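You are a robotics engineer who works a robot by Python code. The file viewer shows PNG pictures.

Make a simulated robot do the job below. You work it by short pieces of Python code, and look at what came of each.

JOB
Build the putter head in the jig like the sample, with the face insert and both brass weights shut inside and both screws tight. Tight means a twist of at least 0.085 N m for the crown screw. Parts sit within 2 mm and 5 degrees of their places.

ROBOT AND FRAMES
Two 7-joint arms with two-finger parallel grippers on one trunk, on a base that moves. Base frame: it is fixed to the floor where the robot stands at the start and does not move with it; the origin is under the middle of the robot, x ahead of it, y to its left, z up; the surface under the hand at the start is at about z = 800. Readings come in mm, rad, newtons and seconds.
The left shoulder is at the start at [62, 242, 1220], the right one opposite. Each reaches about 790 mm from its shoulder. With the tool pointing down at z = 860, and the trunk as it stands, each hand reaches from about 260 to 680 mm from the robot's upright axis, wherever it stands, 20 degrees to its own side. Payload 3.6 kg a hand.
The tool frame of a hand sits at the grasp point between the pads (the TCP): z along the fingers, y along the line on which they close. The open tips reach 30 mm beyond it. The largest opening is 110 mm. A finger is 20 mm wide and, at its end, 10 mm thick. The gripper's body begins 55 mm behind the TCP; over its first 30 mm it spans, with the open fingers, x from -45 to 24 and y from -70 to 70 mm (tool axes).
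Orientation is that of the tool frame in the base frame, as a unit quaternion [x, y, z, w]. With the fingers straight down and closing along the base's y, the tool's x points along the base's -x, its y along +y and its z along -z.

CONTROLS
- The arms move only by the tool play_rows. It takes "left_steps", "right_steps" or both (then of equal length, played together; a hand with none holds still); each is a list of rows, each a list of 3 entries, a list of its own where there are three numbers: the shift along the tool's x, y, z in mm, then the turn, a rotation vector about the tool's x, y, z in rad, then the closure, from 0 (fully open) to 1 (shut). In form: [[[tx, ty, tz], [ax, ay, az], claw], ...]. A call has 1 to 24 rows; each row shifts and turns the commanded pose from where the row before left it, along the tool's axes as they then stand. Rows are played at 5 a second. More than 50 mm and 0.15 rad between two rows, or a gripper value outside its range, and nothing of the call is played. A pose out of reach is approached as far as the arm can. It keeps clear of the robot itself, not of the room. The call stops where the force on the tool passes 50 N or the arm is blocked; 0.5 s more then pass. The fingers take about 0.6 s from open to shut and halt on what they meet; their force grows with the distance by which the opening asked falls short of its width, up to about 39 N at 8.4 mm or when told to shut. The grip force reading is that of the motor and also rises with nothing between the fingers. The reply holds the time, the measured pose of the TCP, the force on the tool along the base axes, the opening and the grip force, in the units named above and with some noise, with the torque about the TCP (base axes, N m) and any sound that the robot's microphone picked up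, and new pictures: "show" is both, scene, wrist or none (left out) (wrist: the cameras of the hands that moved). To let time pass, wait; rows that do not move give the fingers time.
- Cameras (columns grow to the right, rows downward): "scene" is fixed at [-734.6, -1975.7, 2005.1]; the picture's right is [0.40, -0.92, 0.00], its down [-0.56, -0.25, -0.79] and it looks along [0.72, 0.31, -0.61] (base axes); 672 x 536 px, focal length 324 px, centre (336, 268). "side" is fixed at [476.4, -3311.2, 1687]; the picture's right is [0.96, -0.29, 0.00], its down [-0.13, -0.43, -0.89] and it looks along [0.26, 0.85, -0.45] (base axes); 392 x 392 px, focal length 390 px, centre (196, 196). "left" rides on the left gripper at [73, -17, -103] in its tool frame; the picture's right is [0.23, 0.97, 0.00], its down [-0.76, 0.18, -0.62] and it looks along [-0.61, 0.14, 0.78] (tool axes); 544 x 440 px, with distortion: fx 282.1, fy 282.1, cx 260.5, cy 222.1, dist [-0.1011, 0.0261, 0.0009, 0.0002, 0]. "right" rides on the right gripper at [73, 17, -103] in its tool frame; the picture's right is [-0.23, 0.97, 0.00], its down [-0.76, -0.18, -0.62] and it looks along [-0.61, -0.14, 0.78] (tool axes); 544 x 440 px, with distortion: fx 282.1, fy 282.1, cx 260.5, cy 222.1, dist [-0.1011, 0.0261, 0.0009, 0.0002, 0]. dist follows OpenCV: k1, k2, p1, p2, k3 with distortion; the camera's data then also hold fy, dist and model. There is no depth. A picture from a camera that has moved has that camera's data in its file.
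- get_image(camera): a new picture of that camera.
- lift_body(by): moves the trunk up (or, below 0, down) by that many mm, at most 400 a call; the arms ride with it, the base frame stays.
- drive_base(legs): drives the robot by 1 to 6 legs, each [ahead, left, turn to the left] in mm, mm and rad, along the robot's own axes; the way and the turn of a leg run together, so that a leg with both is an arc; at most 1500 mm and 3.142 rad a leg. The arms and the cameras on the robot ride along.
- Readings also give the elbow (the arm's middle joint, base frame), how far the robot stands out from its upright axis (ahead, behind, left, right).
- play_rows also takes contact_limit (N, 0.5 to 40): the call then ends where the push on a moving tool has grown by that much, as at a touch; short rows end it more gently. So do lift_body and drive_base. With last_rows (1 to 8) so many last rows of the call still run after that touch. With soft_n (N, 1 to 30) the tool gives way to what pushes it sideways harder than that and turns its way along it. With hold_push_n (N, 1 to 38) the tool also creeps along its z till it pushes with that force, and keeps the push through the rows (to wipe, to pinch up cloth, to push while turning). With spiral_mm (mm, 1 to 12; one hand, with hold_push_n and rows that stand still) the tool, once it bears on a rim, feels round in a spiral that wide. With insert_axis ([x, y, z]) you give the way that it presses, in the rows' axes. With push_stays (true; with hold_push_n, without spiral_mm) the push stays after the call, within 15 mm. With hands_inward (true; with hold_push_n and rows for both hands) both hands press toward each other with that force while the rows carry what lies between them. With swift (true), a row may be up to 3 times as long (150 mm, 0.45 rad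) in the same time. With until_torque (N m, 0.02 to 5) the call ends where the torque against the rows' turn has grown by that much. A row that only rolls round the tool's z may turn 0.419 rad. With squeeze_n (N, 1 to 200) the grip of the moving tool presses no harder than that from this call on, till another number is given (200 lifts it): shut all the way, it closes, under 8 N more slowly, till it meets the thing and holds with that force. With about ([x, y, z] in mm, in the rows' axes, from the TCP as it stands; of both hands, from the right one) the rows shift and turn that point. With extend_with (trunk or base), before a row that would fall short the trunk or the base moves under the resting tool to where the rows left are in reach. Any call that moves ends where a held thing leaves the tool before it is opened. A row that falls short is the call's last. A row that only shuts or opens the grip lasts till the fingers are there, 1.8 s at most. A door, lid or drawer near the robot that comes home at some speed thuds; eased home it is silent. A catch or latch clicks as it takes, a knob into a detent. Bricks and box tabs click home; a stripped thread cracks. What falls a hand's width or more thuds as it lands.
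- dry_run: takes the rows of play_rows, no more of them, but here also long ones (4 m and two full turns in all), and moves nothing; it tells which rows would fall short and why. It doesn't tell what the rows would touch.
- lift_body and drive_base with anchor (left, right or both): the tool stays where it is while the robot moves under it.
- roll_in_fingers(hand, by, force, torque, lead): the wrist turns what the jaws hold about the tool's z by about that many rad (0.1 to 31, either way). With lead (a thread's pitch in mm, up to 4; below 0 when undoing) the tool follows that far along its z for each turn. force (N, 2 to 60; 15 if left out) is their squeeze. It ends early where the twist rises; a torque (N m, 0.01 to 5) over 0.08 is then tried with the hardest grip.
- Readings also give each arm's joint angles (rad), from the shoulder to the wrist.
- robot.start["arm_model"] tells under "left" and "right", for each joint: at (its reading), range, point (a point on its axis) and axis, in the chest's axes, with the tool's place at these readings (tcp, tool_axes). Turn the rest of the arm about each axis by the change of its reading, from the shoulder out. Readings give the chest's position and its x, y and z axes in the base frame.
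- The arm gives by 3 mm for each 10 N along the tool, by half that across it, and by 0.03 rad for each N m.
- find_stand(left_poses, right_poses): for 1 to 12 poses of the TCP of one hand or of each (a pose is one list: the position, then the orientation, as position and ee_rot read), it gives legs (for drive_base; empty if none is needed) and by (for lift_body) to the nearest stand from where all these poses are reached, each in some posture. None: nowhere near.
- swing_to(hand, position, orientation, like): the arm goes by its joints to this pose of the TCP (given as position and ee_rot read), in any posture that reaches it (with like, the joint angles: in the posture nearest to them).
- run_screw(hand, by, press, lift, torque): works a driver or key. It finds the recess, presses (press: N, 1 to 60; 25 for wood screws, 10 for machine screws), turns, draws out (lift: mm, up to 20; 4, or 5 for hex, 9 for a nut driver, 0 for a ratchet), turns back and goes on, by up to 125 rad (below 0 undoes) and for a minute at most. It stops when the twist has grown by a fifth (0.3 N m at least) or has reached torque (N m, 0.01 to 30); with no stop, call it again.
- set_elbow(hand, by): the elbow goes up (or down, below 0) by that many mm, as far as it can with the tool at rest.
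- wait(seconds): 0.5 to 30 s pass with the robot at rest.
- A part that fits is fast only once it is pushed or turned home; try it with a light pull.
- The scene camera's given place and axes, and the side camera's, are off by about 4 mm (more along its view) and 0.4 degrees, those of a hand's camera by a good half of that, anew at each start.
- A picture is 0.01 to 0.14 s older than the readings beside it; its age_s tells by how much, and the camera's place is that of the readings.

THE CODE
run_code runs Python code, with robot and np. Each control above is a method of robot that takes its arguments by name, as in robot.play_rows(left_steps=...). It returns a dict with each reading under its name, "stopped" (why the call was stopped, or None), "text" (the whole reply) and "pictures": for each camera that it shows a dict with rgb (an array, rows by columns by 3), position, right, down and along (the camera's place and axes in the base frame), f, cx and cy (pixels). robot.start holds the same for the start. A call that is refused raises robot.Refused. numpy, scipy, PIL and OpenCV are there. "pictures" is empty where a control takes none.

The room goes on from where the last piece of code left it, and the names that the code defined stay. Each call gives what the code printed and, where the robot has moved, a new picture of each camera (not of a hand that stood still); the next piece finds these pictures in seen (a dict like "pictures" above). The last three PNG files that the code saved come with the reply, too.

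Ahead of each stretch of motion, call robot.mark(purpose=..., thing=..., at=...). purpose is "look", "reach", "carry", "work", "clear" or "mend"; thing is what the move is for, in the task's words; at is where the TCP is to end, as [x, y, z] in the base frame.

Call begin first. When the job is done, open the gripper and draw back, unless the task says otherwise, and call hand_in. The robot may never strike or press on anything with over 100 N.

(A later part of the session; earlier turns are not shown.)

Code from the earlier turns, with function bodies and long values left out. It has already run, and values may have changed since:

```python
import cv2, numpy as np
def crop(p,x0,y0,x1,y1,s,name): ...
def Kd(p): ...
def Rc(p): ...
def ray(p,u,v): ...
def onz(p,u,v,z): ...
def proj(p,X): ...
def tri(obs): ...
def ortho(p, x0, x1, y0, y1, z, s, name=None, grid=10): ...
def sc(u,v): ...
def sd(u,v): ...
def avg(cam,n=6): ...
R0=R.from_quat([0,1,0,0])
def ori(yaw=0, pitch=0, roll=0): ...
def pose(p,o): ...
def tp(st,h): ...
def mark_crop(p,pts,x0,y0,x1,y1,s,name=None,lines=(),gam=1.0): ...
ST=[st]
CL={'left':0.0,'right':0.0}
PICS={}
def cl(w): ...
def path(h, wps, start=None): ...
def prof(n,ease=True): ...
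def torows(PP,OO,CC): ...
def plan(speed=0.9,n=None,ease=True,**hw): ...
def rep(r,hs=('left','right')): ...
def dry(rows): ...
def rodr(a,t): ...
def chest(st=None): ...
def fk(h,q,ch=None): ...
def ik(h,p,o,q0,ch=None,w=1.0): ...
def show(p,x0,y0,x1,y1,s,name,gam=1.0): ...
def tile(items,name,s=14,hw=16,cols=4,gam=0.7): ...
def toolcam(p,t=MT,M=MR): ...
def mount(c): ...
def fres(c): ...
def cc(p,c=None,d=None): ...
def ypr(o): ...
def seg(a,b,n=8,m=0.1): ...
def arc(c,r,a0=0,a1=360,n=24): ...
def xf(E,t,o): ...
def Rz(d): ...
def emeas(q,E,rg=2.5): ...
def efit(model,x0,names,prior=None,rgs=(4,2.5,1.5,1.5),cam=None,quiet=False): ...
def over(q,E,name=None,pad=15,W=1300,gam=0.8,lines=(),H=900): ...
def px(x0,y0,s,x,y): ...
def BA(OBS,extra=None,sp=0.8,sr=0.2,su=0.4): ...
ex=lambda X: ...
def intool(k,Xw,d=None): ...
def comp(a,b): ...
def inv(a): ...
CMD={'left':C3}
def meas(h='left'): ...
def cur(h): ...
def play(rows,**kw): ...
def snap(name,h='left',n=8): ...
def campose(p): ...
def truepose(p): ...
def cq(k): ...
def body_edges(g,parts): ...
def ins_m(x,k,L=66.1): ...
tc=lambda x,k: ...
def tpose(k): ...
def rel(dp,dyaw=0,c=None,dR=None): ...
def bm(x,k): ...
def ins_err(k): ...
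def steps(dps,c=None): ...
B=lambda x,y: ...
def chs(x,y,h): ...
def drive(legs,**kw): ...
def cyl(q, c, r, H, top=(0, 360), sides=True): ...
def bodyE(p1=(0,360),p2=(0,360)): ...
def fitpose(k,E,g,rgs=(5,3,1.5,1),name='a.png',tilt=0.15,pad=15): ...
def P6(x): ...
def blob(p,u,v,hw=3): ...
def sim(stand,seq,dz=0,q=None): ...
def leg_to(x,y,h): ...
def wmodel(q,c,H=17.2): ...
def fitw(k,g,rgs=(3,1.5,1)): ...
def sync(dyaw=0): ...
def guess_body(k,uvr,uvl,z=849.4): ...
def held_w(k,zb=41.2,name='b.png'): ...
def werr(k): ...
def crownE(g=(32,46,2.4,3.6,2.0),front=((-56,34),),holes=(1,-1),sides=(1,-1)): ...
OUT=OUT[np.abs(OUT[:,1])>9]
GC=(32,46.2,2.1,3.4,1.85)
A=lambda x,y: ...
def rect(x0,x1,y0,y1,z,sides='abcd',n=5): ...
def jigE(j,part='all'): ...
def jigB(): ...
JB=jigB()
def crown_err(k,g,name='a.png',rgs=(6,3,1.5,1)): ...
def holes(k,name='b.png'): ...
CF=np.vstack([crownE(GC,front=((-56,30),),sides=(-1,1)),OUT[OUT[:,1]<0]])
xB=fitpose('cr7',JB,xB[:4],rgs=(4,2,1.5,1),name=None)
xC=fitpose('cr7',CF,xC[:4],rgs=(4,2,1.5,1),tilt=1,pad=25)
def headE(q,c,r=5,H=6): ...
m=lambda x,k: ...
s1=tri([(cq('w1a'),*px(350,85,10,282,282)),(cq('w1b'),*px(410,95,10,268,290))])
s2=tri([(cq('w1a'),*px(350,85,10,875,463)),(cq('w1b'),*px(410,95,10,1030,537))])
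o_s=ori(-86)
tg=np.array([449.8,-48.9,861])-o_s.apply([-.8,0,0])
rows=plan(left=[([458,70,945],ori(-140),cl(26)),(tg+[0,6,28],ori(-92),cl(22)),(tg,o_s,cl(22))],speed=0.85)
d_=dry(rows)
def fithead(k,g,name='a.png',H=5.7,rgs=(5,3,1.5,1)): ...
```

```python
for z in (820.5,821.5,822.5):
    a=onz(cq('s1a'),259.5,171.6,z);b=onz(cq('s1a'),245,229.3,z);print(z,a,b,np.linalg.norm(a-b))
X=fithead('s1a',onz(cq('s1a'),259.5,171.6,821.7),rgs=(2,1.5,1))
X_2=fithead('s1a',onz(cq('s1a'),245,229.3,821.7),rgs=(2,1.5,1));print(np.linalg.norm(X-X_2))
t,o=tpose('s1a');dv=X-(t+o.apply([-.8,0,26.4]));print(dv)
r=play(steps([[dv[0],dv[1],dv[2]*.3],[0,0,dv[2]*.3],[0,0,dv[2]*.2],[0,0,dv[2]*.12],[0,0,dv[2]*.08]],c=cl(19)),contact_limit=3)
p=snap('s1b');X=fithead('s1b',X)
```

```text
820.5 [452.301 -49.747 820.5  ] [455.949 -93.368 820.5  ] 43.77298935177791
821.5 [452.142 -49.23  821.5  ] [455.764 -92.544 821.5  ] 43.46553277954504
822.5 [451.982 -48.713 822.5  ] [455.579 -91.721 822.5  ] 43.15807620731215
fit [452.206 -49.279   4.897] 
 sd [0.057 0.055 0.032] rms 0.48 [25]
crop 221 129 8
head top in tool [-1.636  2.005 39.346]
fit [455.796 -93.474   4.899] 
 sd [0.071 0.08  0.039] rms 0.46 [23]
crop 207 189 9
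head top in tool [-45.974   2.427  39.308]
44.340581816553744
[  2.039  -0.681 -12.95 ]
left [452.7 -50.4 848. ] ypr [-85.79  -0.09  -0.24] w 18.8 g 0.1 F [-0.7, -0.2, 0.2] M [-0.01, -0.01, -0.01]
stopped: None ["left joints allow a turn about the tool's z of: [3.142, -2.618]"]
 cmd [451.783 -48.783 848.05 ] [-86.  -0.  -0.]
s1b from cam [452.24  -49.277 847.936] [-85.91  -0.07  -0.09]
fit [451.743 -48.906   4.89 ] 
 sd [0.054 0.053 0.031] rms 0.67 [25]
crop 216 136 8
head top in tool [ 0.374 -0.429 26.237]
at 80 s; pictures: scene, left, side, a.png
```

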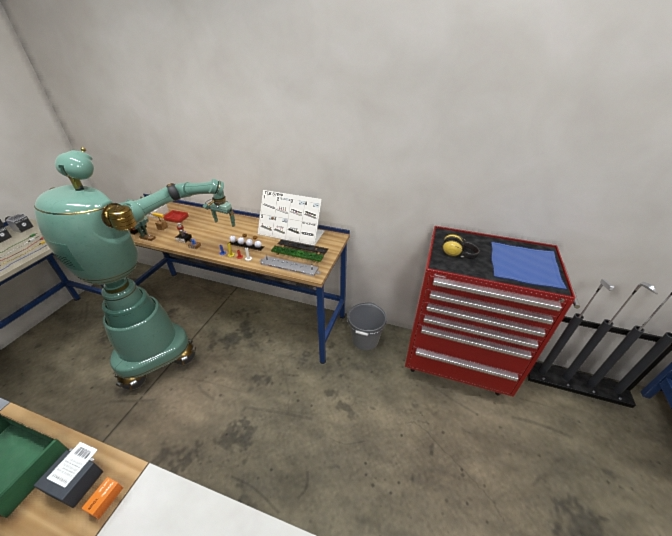

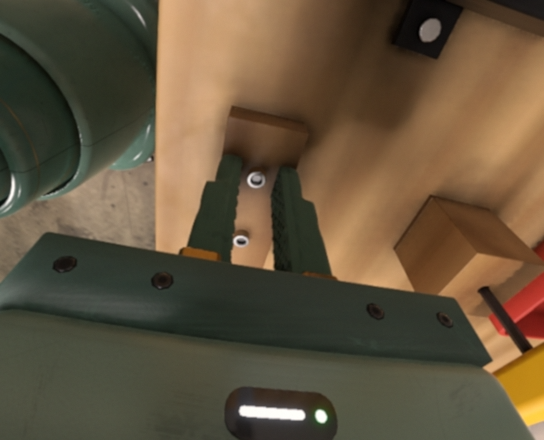

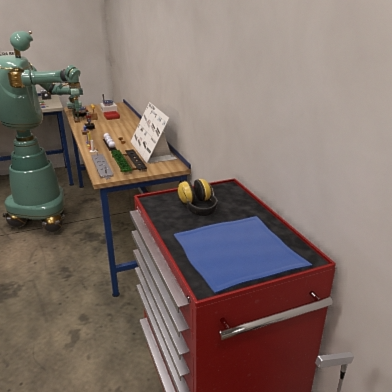

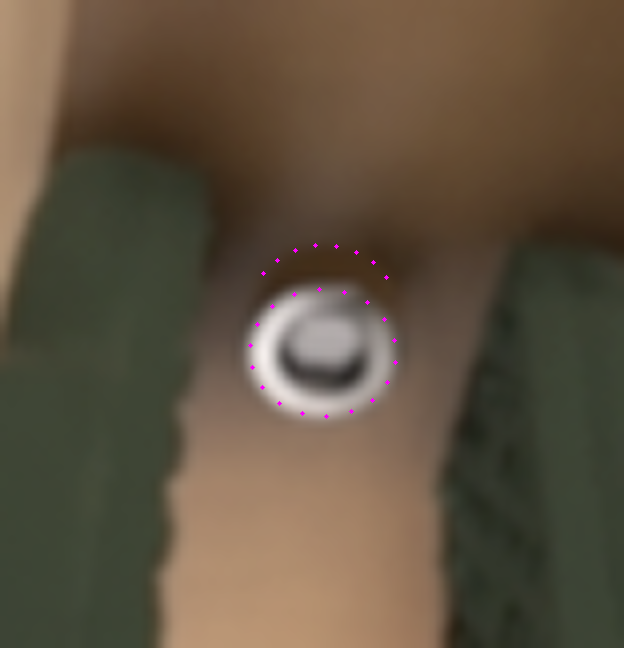

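```python
r=play({'left_steps':[[[0.8,-0.3,0],[0,0,0],cl(19)],[[0,0,0],[0,0,0],1.0]]},squeeze_n=25)
p=snap('s1c');X=fithead('s1c',X,name=None)
HR=comp(P6(xC),([24.1,-22,0],R0))[0];HL=comp(P6(xC),([24.1,22,0],R0))[0];print(HR,HL)
if 7<r['left_width']<11:
    t,o=CMD['left'];tg=np.array([HR[0]+1.5,HR[1]+.5,908])
    robot.mark(purpose='carry',thing='first crown screw',at=[float(tg[0]),float(tg[1]),893])
    r=play(plan(left=[(t+[0,0,12],o,1),(t+[0,0,28],o,1),([462,0,918],o,1),(tg+[-1,-6,16],o,1),(tg+[0,0,8],o,1),(tg,o,1)],speed=0.45))
    p=snap('s1d');show(p,215,120,305,205,10,'b.png',0.8)
```

```text
left [452.7 -48.5 847.1] ypr [-85.79  -0.01  -0.16] w 8.8 g 23.5 F [0.9, -0.5, 1.0] M [-0.04, 0.0, -0.01]
stopped: None ["left joints allow a turn about the tool's z of: [3.142, -2.618]"]
 cmd [451.428 -48.006 848.05 ] [-86.  -0.  -0.]
s1c from cam [451.741 -48.049 848.14 ] [-85.9   -0.02  -0.07]
fit [454.146 -49.295   4.914] 
 sd [0.077 0.097 0.038] rms 0.85 [14]
crop 221 140 8
head top in tool [-1.422  2.343 26.436]
[483.184 100.913 853.874] [479.416 144.751 853.887]
left [486.5 101.4 908.6] ypr [-85.79  -0.01  -0.32] w 8.8 g 23.9 F [-0.4, 0.2, -0.5] M [0.0, -0.02, 0.0]
stopped: None ["left joints allow a turn about the tool's z of: [2.967, -3.142]"]
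 cmd [484.684 101.412 908.   ] [-86.  -0.  -0.]
s1d from cam [485.144 101.548 908.151] [-85.88   0.    -0.13]
at 84 s; pictures: scene, left, side, b.png
```

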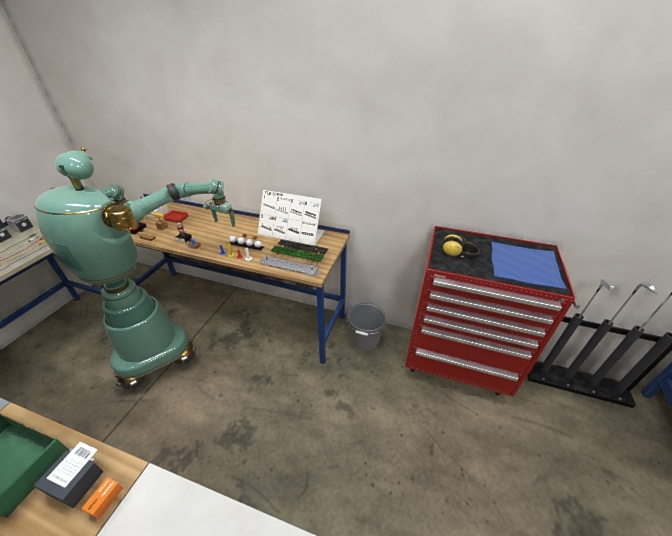

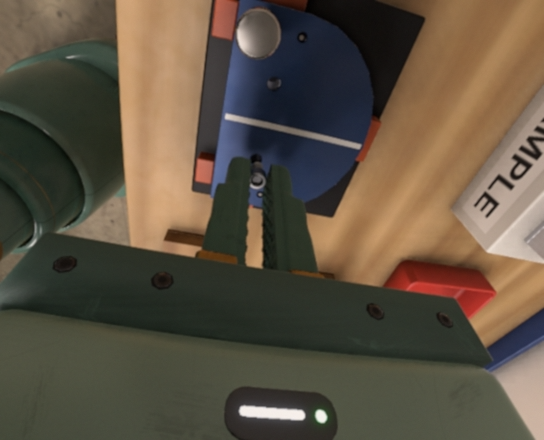

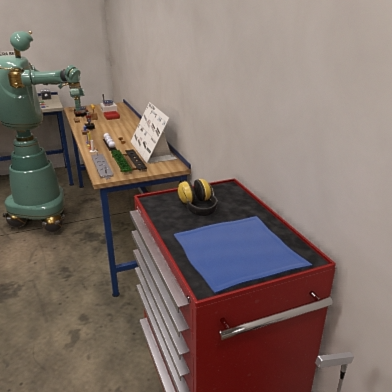

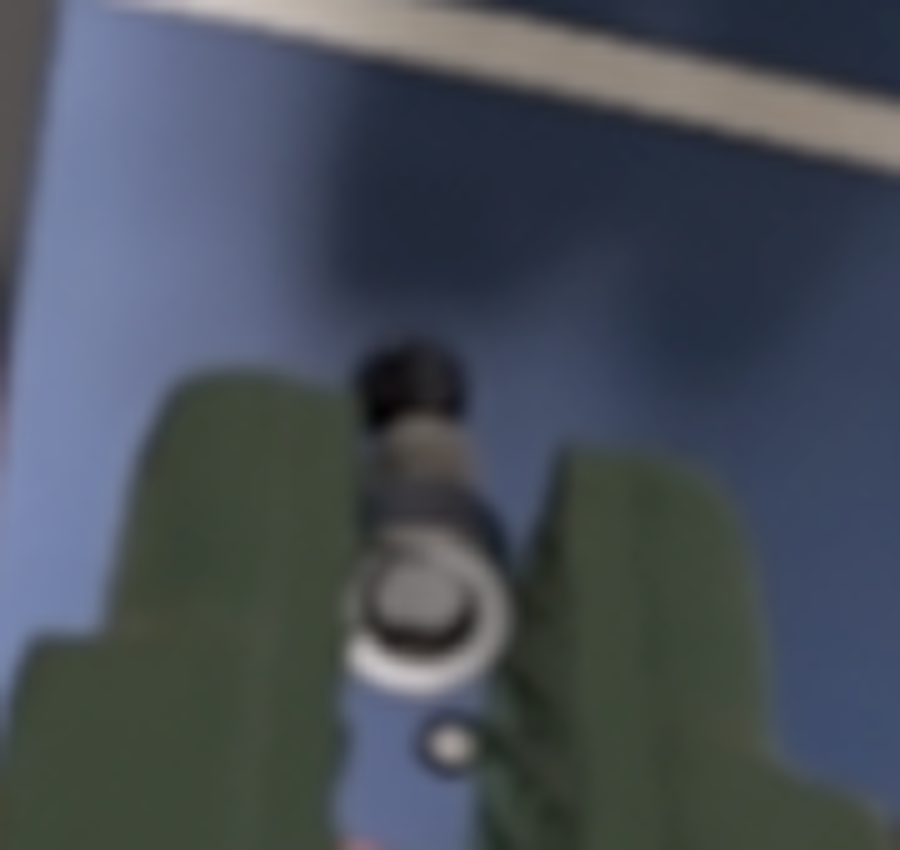

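```python
def held_s(k,zt=26.0,g=(-.3,0),name='b.png'):
    q=tc(0,k);a=np.degrees(np.arctan2(q['position'][1],q['position'][0]))
    m=lambda x,k:np.vstack([arc([x[0],x[1],zt],4.8,a+60,a+260,14),arc([x[0],x[1],zt],4.8,a-30,a+30,4),arc([x[0],x[3],x[2]],2.95,a-70,a+85,10)])
    x=efit(m,[*g,44,0],[k],rgs=(3,1.5,1),cam=tc);over(q,m(x,k),name,W=700,H=700);return x
hs=held_s('s1d')
CS=np.vstack([crownE(GC,front=((-20,40),),sides=(),holes=(1,)),OUT[(OUT[:,1]>-42)&(OUT[:,1]<50)],arc([24.1,-22,0],3.5,20,160,6)])
def serr(k,hole,tip,E=None,rgs=(5,3,1.5,1),name='a.png'):
    global xC
    xC=fitpose(k,CS if E is None else E,xC[:4],rgs=rgs,name=name);t,o=tpose(k);e=comp(P6(xC),([24.1,hole,0],R0))[0]-(t+o.apply(tip));print('err',e);return e
tip=np.array([hs[0],(hs[1]+hs[3])/2,hs[2]+.5]);e=serr('s1d',-22,tip)
```

```text
fit [ 0.029 -0.186 42.444 -0.118] 
 sd [0.066 0.073 0.225 0.129] rms 0.99 [27]
crop 232 146 12
fit [458.902 119.87  853.838   4.868  -0.039  -0.169] 
 sd [0.039 0.068 0.172 0.071 0.125 0.124] rms 0.78 [86]
crop 202 16 4
err [ -0.115  -1.562 -11.288]
at 84 s; pictures: b.png, a.png
```

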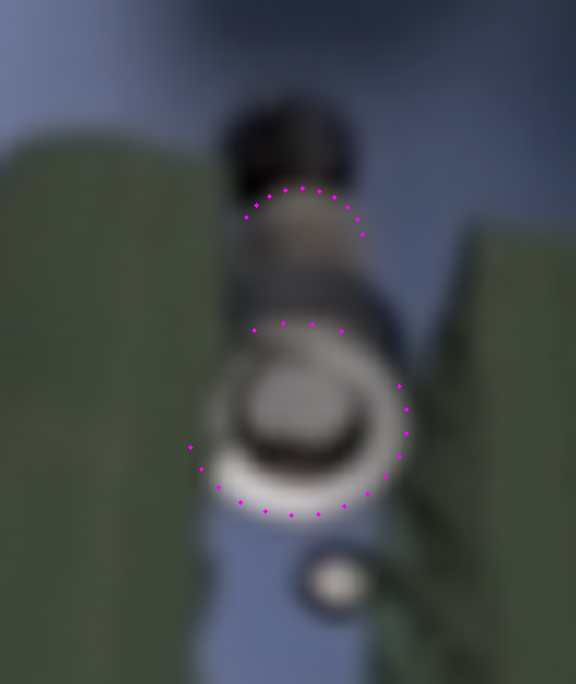

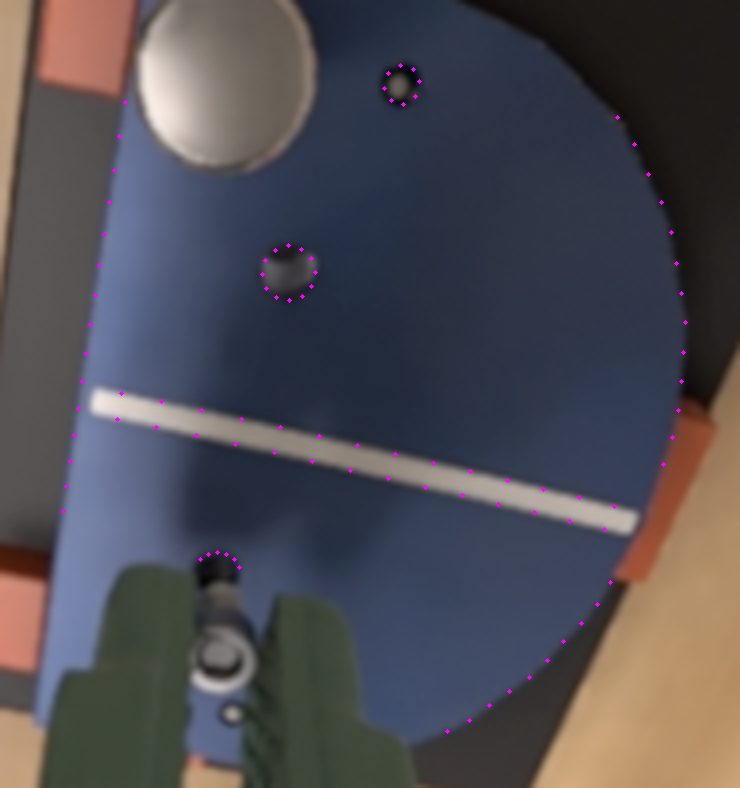

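```python
r=play(steps([[e[0]*.6,e[1]*.6,-3.5],[e[0]*.4,e[1]*.4,-3.5],[0,0,-2.3]]))
CS=CS[:-6]
p=snap('s1e');e=serr('s1e',-22,tip,rgs=(3,1.5,1),name=None);show(p,230,140,285,200,12,'b.png',0.6)
```

```text
left [486.7  99.6 899. ] ypr [-85.79  -0.09  -0.24] w 8.8 g 23.8 F [0.3, 0.0, 0.2] M [0.03, 0.02, 0.0]
stopped: None ["left joints allow a turn about the tool's z of: [2.967, -3.142]"]
 cmd [484.569  99.851 898.7  ] [-86.  -0.  -0.]
s1e from cam [485.134 100.194 898.927] [-85.92  -0.05  -0.08]
fit [459.201 119.657 853.646   4.876  -0.164  -0.154] 
 sd [0.041 0.071 0.174 0.073 0.128 0.123] rms 0.83 [77]
err [ 0.165 -0.462 -2.209]
at 85 s; pictures: scene, left, side, b.png
```

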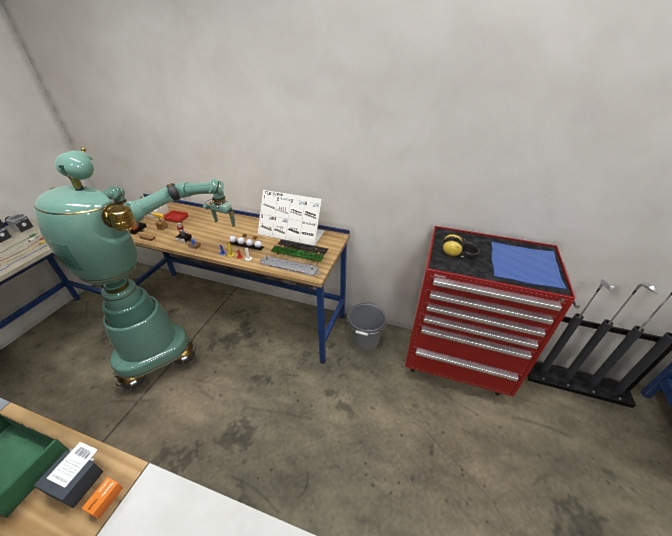

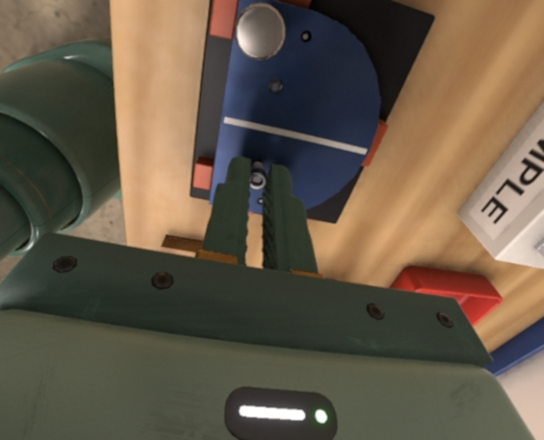

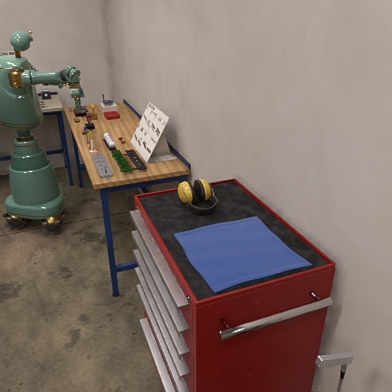

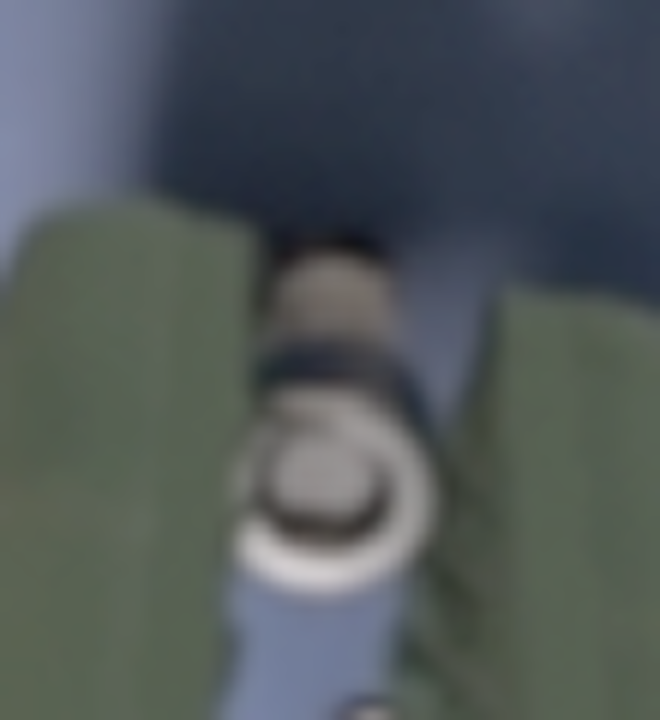

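```python
r=play(steps([[-.1,-.35,-.8]]+[[0,0,-1]]*8),contact_limit=2.5)
p=snap('s1f');e=serr('s1f',-22,tip,rgs=(5,3,1.5,1),name=None);show(p,230,140,285,200,12,'b.png',0.6);held_s('s1f',name=None)
```

```text
left [484.3  99.7 890.1] ypr [-85.79  -0.09  -0.24] w 8.8 g 23.9 F [-0.8, 0.3, 2.8] M [0.04, 0.02, -0.02]
stopped: None ["left joints allow a turn about the tool's z of: [2.967, -3.142]"]
 cmd [484.469  99.501 889.9  ] [-86.  -0.  -0.]
s1f from cam [484.484  99.875 890.023] [-85.92  -0.05  -0.11]
fit [459.267 119.133 853.233   5.248  -0.141  -0.178] 
 sd [0.04  0.065 0.164 0.07  0.122 0.117] rms 0.74 [77]
err [ 1.031 -0.494  6.281]
fit [  0.124  -0.164 143.147  19.941] 
 sd [0.068 0.071 0.    0.   ] rms 0.66 [17]
crop 232 98 6
at 87 s; pictures: scene, left, side, b.png
```

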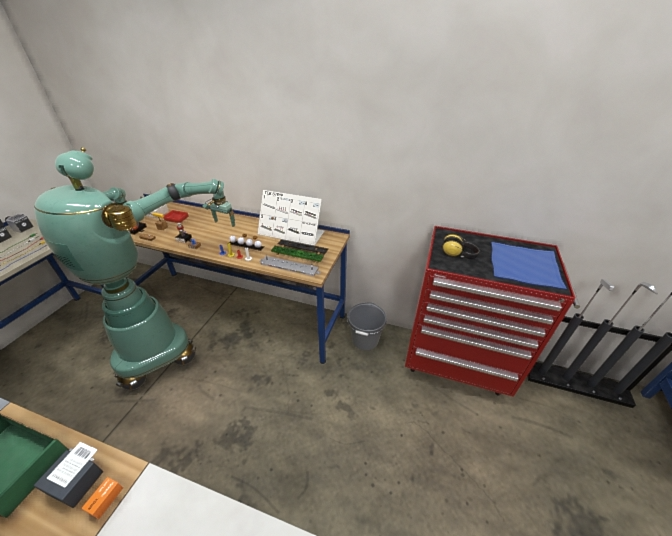

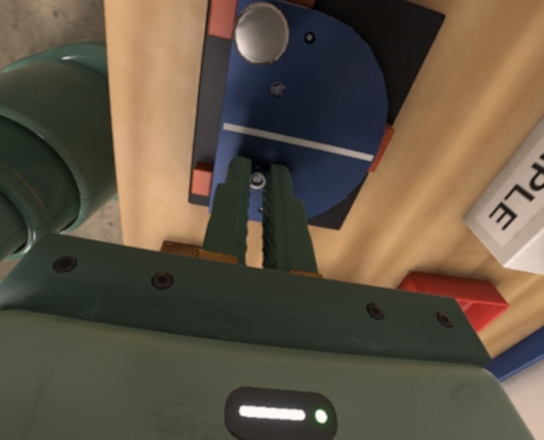

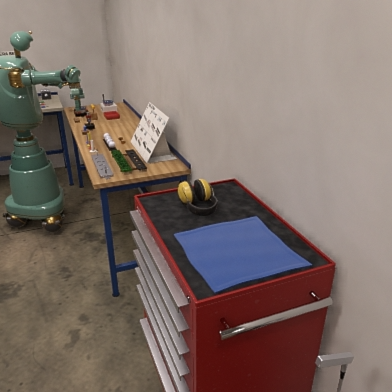

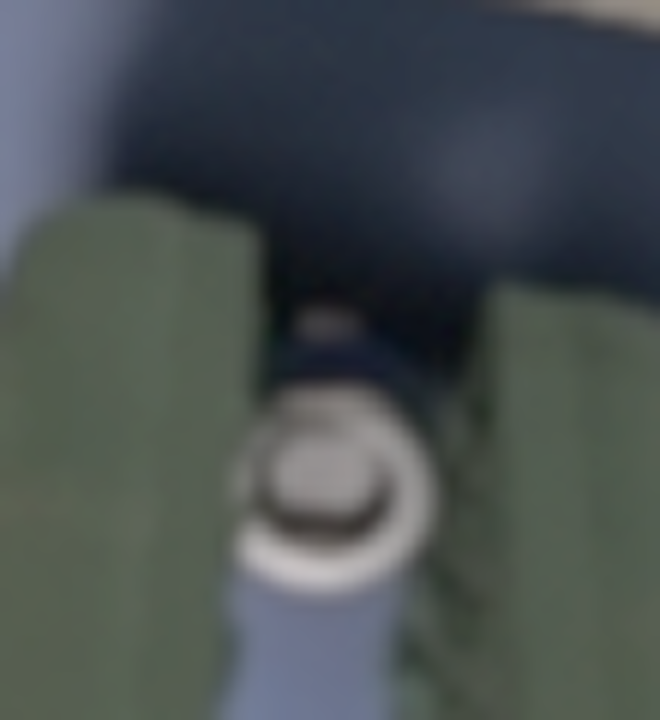

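```python
def after(r):
    ST.append(r);rep(r,['left']);CMD['left']=meas()
robot.mark(purpose='work',thing='first crown screw',at=[485,99.5,886])
r=robot.roll_in_fingers(hand='left',by=12.0,force=15,lead=1.0);after(r);CL['left']=cl(r['left_width'])
p=snap('s1g');show(p,215,130,305,215,9,'b.png',0.6)
```

```text
left [483.6 101.7 887.9] ypr [126.1    0.31   0.16] w 15.9 g 0.1 F [-0.3, -0.26, -0.54] M [0.04, -0.04, -0.01]
stopped: None ['fingers rolled: 12.008', 'strokes: 5']
s1g from cam [483.745 101.732 888.019] [126.14   0.28   0.16]
at 112 s; pictures: scene, left, side, b.png
```

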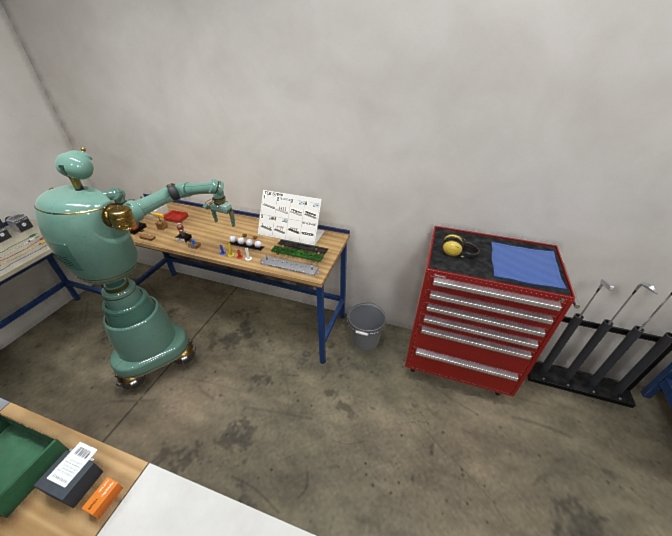

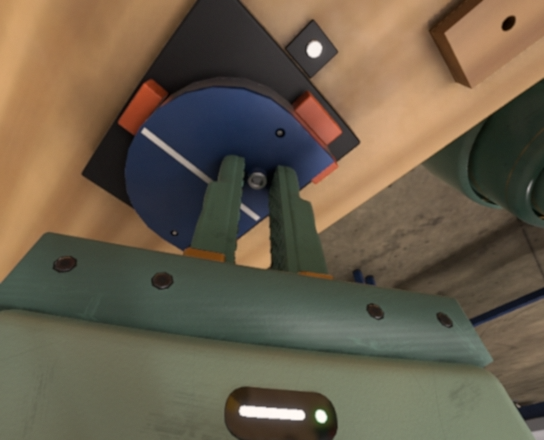

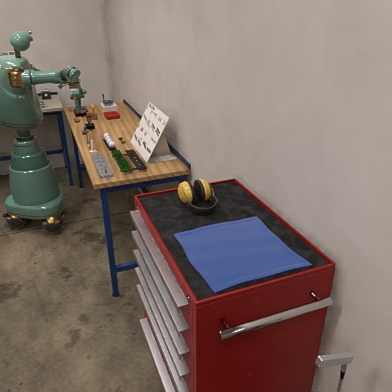

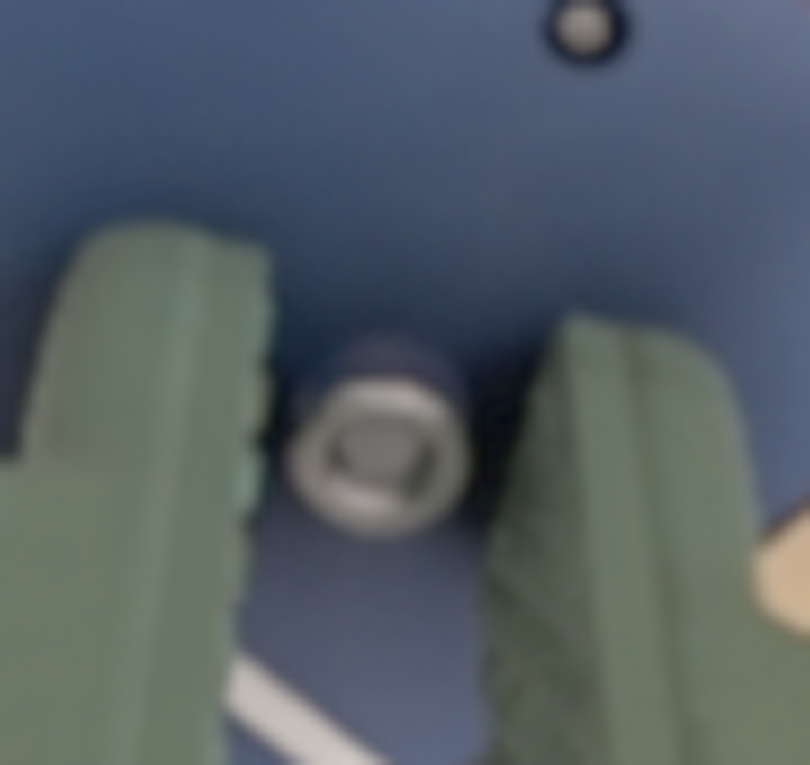

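```python
def visible(k,E,pose_):
    # drop edge points hidden by the fingers, palm or hosel, and outline points whose side faces the camera
    q=cq(k);W=xf(E,*pose_);t,o=tpose(k);w=PICS[k]['w'];ok=np.ones(len(E),bool)
    hb=comp(pose_,([11,46.2,0],R0))[0]
    for s in np.linspace(0.01,.8,90):
        Y=W[:,:3]+s*(q['position']-W[:,:3]);T=o.inv().apply(Y-t)
        ok&=~((np.abs(T[:,0]+.5)<13)&(T[:,2]<33)&(np.abs(T[:,1])>w/2-2.5)&(np.abs(T[:,1])<w/2+np.where(T[:,2]>14,14,21)))
        ok&=~((T[:,0]<29)&(T[:,2]<-50))
        ok&=~((np.linalg.norm(Y[:,:2]-hb[:2],axis=1)<9.5)&(Y[:,2]<hb[2]+60))
    return E[ok]
def crownV(k,x,holes=()):
    ps=P6(list(x[:4])+[0,0]);c=comp(inv(ps),(cq(k)['position'],R0))[0]
    O=np.vstack([OUT,seg([0,-56,0],[0,56,0],26,.03),seg([2,56,0],[28,56,0],7),seg([2,-56,0],[28,-56,0],7)])
    n=np.c_[O[:,4],-O[:,3]];n*=np.sign(((O[:,:2]-[35,0])*n).sum(1))[:,None]
    O=O[((c[:2]-O[:,:2])*n).sum(1)<3]
    E=[O]+[seg([4,s*GC[4],0],[80,s*GC[4],0],14,.02) for s in(1,-1)]+[arc([32,s*46.2,0],2.6,n=8) for s in(1,-1)]+[arc([24.1,h,0],3.5,n=10) for h in holes]
    return visible(k,np.vstack(E),ps)
def head_h(k,hole,h0,holes=(),name='a.png',rgs=(5,3,1.5,1)):
    global xC
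    xC=fitpose(k,crownV(k,xC,holes),xC[:4],rgs=rgs,name=None)
    m=lambda x,k:xf(arc([24.1+x[1],hole+x[2],x[0]],4.85,n=20),*P6(xC))
    x=efit(m,[h0,0,0],[k],prior=lambda x:x[1:]/.15,rgs=(3,1.5,1),cam=lambda x,k:cq(k))
    over(cq(k),np.vstack([m(x,k),xf(crownV(k,xC,holes),*P6(xC))]),name,gam=.6)
    t,o=tpose(k);print('head height',x[0].round(2),'top in tool',o.inv().apply(comp(P6(xC),([24.1+x[1],hole+x[2],x[0]],R0))[0]-t));return x
xC=np.array([459.2,119.5,853.5,5,0,0]);head_h('s1f',-22,10.5,(22,),'b.png')
xC=np.array([458,121,853.5,5,0,0]);head_h('s1g',-22,8.5,())
```

```text
fit [459.181 119.303 853.659   5.19   -0.006  -0.227] 
 sd [0.042 0.052 0.146 0.066 0.116 0.121] rms 0.99 [85]
fit [ 9.194 -0.338 -0.127] 
 sd [0.283 0.082 0.146] rms 1.57 [20]
crop 199 0 4
head height 9.19 top in tool [-0.47   0.379 27.079]
fit [457.673 121.221 854.425   5.099   0.174   0.043] 
 sd [0.073 0.151 0.205 0.094 0.127 0.131] rms 0.99 [43]
fit [ 7.919  0.044 -0.041] 
 sd [0.28  0.11  0.113] rms 0.79 [18]
crop 109 112 5
head height 7.92 top in tool [ 0.364  0.152 25.764]
at 112 s; pictures: b.png, a.png
```

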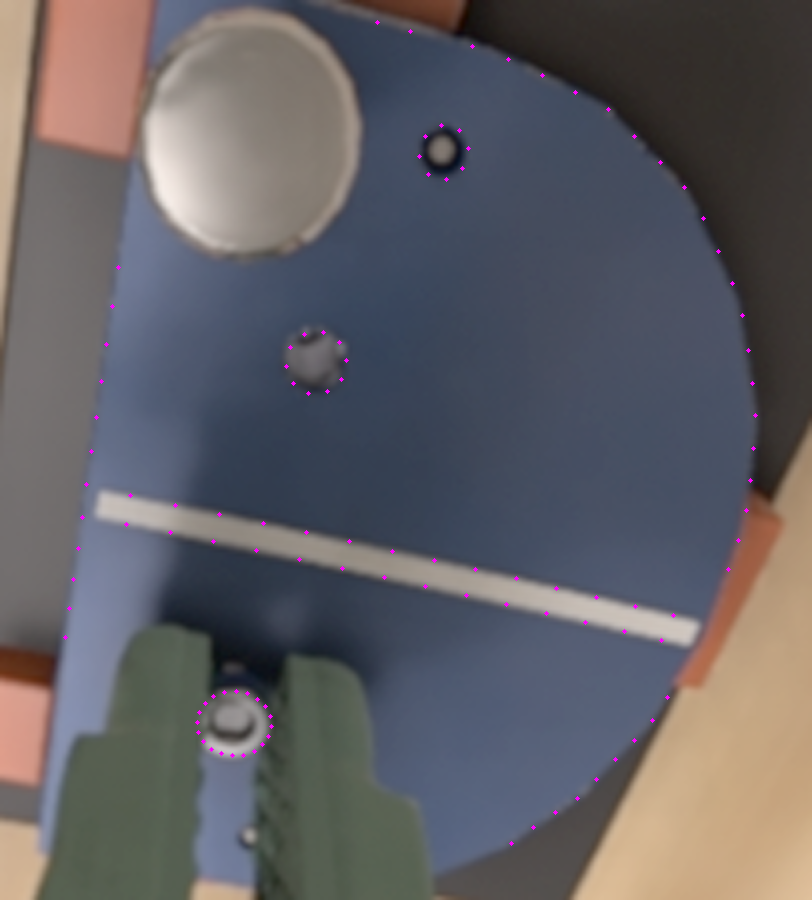

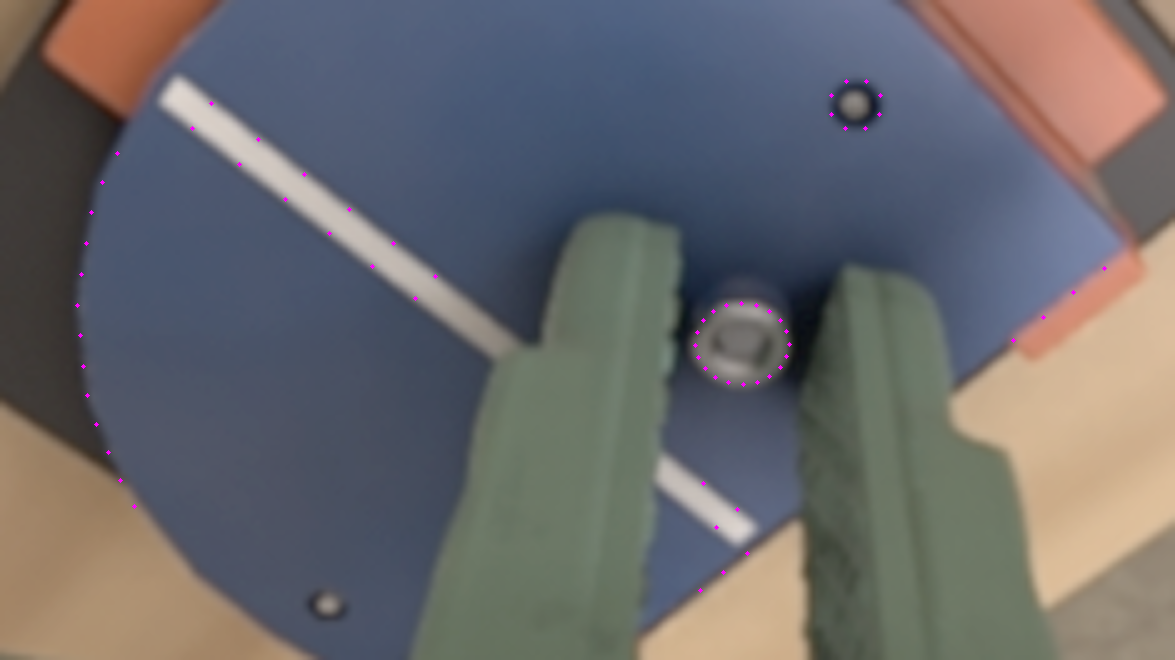

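```python
r=robot.roll_in_fingers(hand='left',by=19.0,force=15,lead=0.55);after(r);CL['left']=cl(r['left_width']);print(r['text'])
p=snap('s1h');head_h('s1h',-22,6,())
```

```text
left [485.2 101.9 886.9] ypr [-139.29    1.11   -0.29] w 16.6 g 0.0 F [0.14, 0.02, 0.36] M [-0.01, 0.03, -0.03]
stopped: it turns too hard, or the strokes slip, at about 0.16 N m ['fingers rolled: 13.736', 'strokes: 8', 'stopped: it turns too hard, or the strokes slip, at about 0.16 N m']
t: 157.0
left_position: [485.2, 101.9, 886.9]
left_ee_rot: [0.938, 0.348, -0.01, 0.001]
left_wrist_force: [0.3, -0.8, -0.7]
left_mean force: [0.14, 0.02, 0.36]
left_moment: [-0.01, 0.03, -0.03]
left_width: 16.6
left_grasp_force: 0.0
left_joint angles: [0.909, 1.089, -1.066, 1.892, 1.768, -1.799, -1.134]
left_elbow: [258.9, 272.2, 1114.3]
right_position: [474.6, -768.1, 1095.8]
right_ee_rot: [0.003, 1.0, 0.0, 0.0]
right_wrist_force: [0.2, 0.7, -0.2]
right_mean force: [-0.02, -0.09, 0.1]
right_moment: [0.02, 0.01, 0.02]
right_width: 109.7
right_grasp_force: 0.0
right_joint angles: [1.679, -0.047, 1.349, 1.581, 0.771, 2.246, 0.803]
right_elbow: [435.9, -488.4, 1225.5]
trunk travel left (down, up): [-336.0, 427.0]
robot x, y, heading: [65.4, -230.0, -0.006]
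stands out: [488.0, 294.0, 580.0, 605.0]
chest position: [105.9, -228.0, 1223.0]
chest axes: [[0.993, -0.0073, -0.1177], [0.0073, 1.0, 0.0], [0.1177, -0.0008, 0.993]]
fingers rolled: 13.736
strokes: 8
stopped: it turns too hard, or the strokes slip, at about 0.16 N m
s1h from cam [485.284 102.085 886.863] [-139.3     1.11   -0.3 ]
fit [458.135 120.509 854.906   4.032   0.098   0.337] 
 sd [0.048 0.053 0.105 0.073 0.134 0.119] rms 0.93 [66]
fit [ 5.095 -0.068 -0.066] 
 sd [0.257 0.111 0.119] rms 0.98 [20]
crop 106 0 3
head height 5.1 top in tool [-1.956  0.55  27.073]
at 157 s; pictures: scene, left, side, a.png
```

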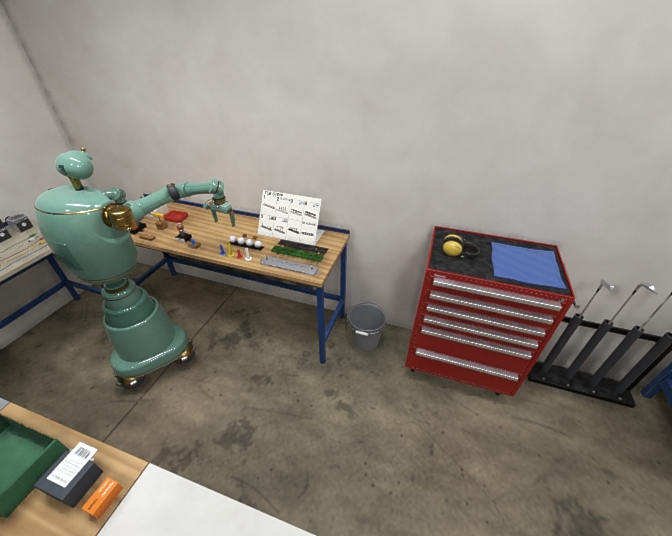

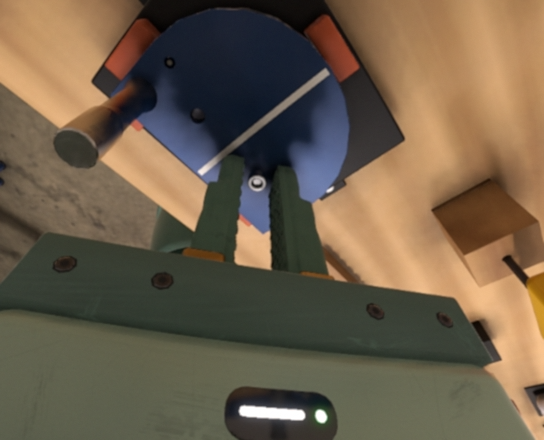

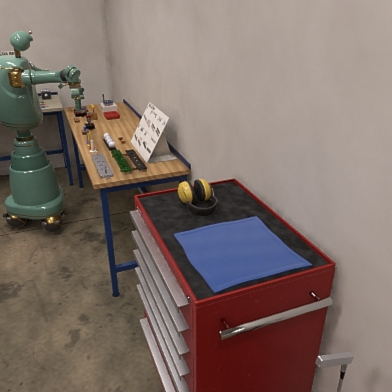

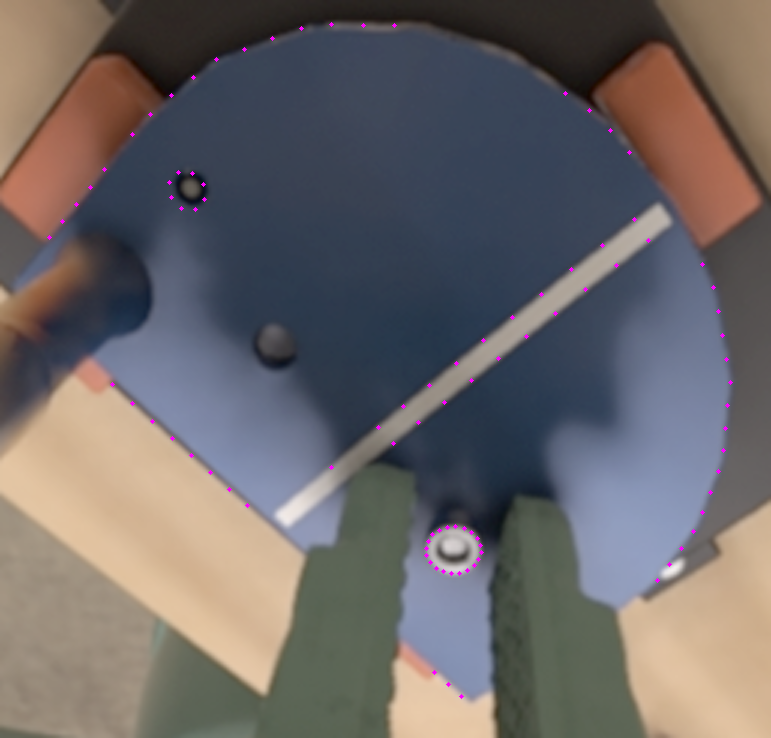

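```python
o_s=ori(-26);t,o=CMD['left'];tg=np.array([455.8,-93.2,861])-o_s.apply([-.3,0,0])
rows=plan(left=[(t+[0,0,18],ori(-138),cl(20)),([470,10,918],ori(-85),cl(22)),(tg+[1,7,24],ori(-32),cl(22)),(tg,o_s,cl(22))],speed=0.85);d_=dry(rows)
if 'every row' in d_['text']:
    robot.mark(purpose='reach',thing='second crown screw',at=[float(tg[0]),float(tg[1]),848])
    r=play(rows);p=snap('s2a');show(p,200,110,320,220,7,'b.png',0.8)
    X=fithead('s2a',[455.8,-93.2,821.7],rgs=(6,3,1.5,1))
```

```text
18 rows: every row is in reach
left [454.2 -93.7 861.6] ypr [-25.88   0.11   0.03] w 20.4 g 0.1 F [0.1, -0.5, 0.2] M [-0.02, 0.02, 0.03]
stopped: None ["left joints allow a turn about the tool's z of: [4.363, -1.571]"]
 cmd [455.53  -93.068 861.   ] [-26.  -0.   0.]
s2a from cam [455.049 -93.409 861.005] [-25.93  -0.    -0.01]
fit [457.674 -92.135   4.988] 
 sd [0.056 0.057 0.032] rms 0.58 [25]
crop 221 129 8
head top in tool [-1.805  2.299 39.304]
at 161 s; pictures: scene, left, side, b.png, a.png
```

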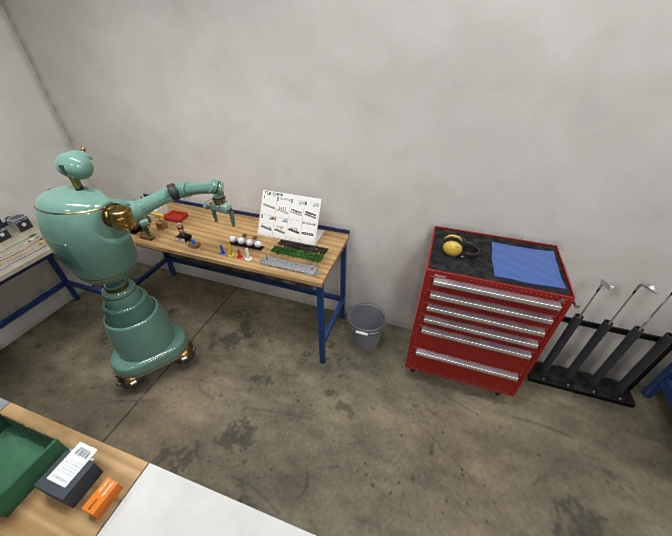

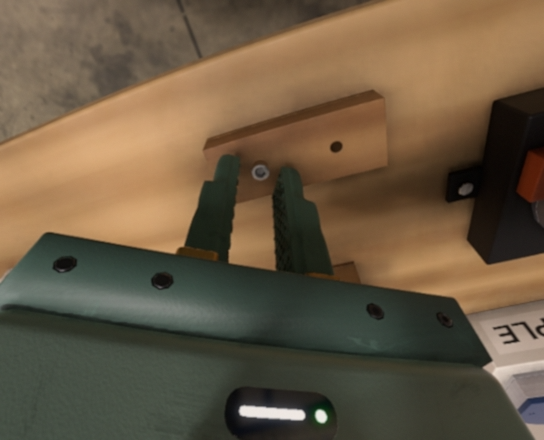

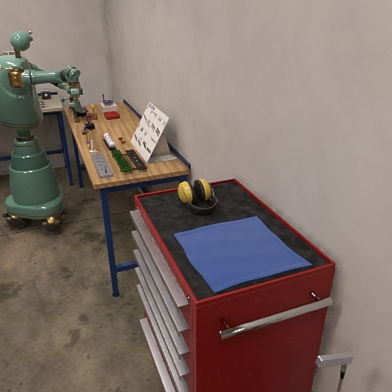

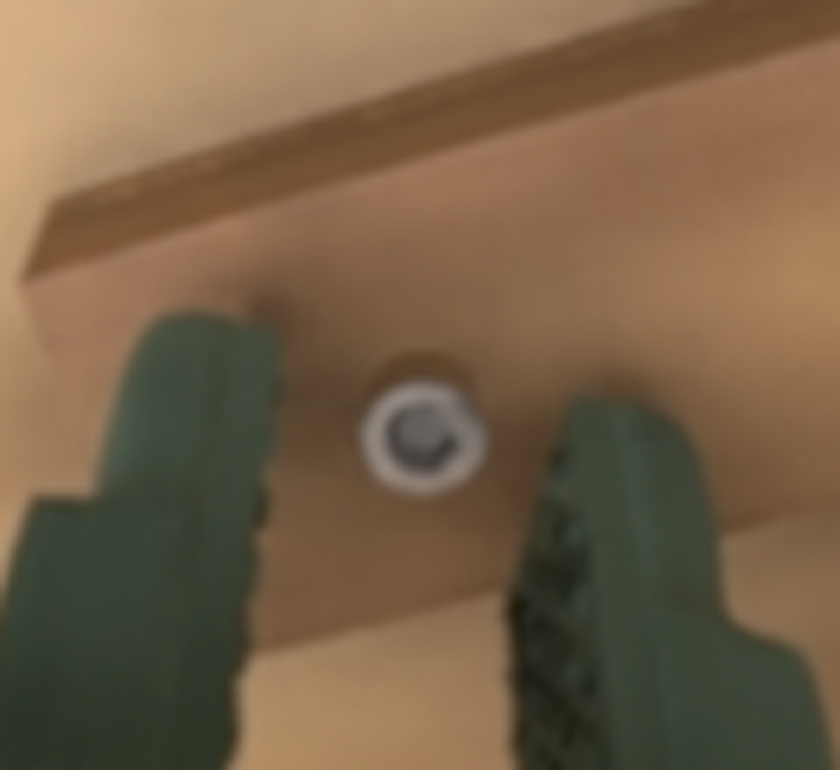

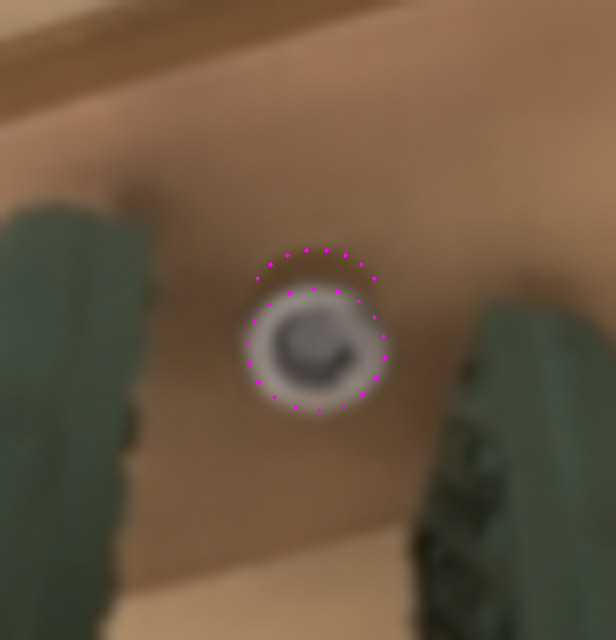

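```python
t,o=tpose('s2a');dv=X-(t+o.apply([-.4,0.1,26.4]));print(dv)
r=play(steps([[dv[0],dv[1],dv[2]*.3],[0,0,dv[2]*.3],[0,0,dv[2]*.2],[0,0,dv[2]*.12],[0,0,dv[2]*.08]]),contact_limit=3)
p=snap('s2b');X=fithead('s2b',X,name=None);t,o=tpose('s2b');T=o.inv().apply(X-t)
if abs(T[0])<1.5 and abs(T[1])<1:
    r=play({'left_steps':[[[float(T[0])*.7,float(T[1])*.7,0],[0,0,0],1.0]]},squeeze_n=25)
    if 7<r['left_width']<11:
        t,o=CMD['left'];tg=np.array([482,143.5,905])
        robot.mark(purpose='carry',thing='second crown screw',at=[481,144,890])
        r=play(plan(left=[(t+[0,0,12],o,1),(t+[0,0,28],o,1),([466,-30,920],o,1),([483,105,926],o,1),(tg+[0,-4,14],o,1),(tg+[0,0,7],o,1),(tg,o,1)],speed=0.5))
        p=snap('s2c');show(p,215,120,305,205,10,'c.png',0.7)
        hs=held_s('s2c')
```

```text
[  2.224   1.362 -12.905]
left [457.9 -93.1 847.6] ypr [-25.88   0.11   0.03] w 20.4 g 0.0 F [0.4, 0.3, 0.3] M [-0.01, 0.03, 0.0]
stopped: None ["left joints allow a turn about the tool's z of: [4.363, -1.571]"]
 cmd [457.754 -91.706 848.095] [-26.  -0.   0.]
s2b from cam [457.668 -92.11  848.139] [-25.95   0.01   0.02]
fit [456.898 -92.69    4.975] 
 sd [0.058 0.054 0.032] rms 0.71 [24]
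crop 215 135 8
head top in tool [ 0.44  -0.866 26.439]
left [457.8 -92.8 847.5] ypr [-25.88   0.11   0.03] w 9.1 g 24.3 F [1.2, 0.4, 1.9] M [0.03, -0.01, 0.04]
stopped: None ["left joints allow a turn about the tool's z of: [4.363, -1.571]"]
 cmd [457.211 -92.116 848.095] [-26.  -0.   0.]
left [480.4 143.1 904.7] ypr [-25.88   0.11   0.03] w 9.1 g 23.5 F [-0.3, -0.4, 0.3] M [0.01, 0.02, 0.02]
stopped: None ["left joints allow a turn about the tool's z of: [3.665, -2.269]"]
 cmd [482.  143.5 905. ] [-26.  -0.   0.]
s2c from cam [481.175 143.421 904.934] [-25.94   0.02   0.01]
fit [ 0.136  0.099 43.333  0.409] 
 sd [0.073 0.081 0.235 0.098] rms 0.82 [24]
crop 232 145 12
at 167 s; pictures: scene, left, side, c.png, b.png
```

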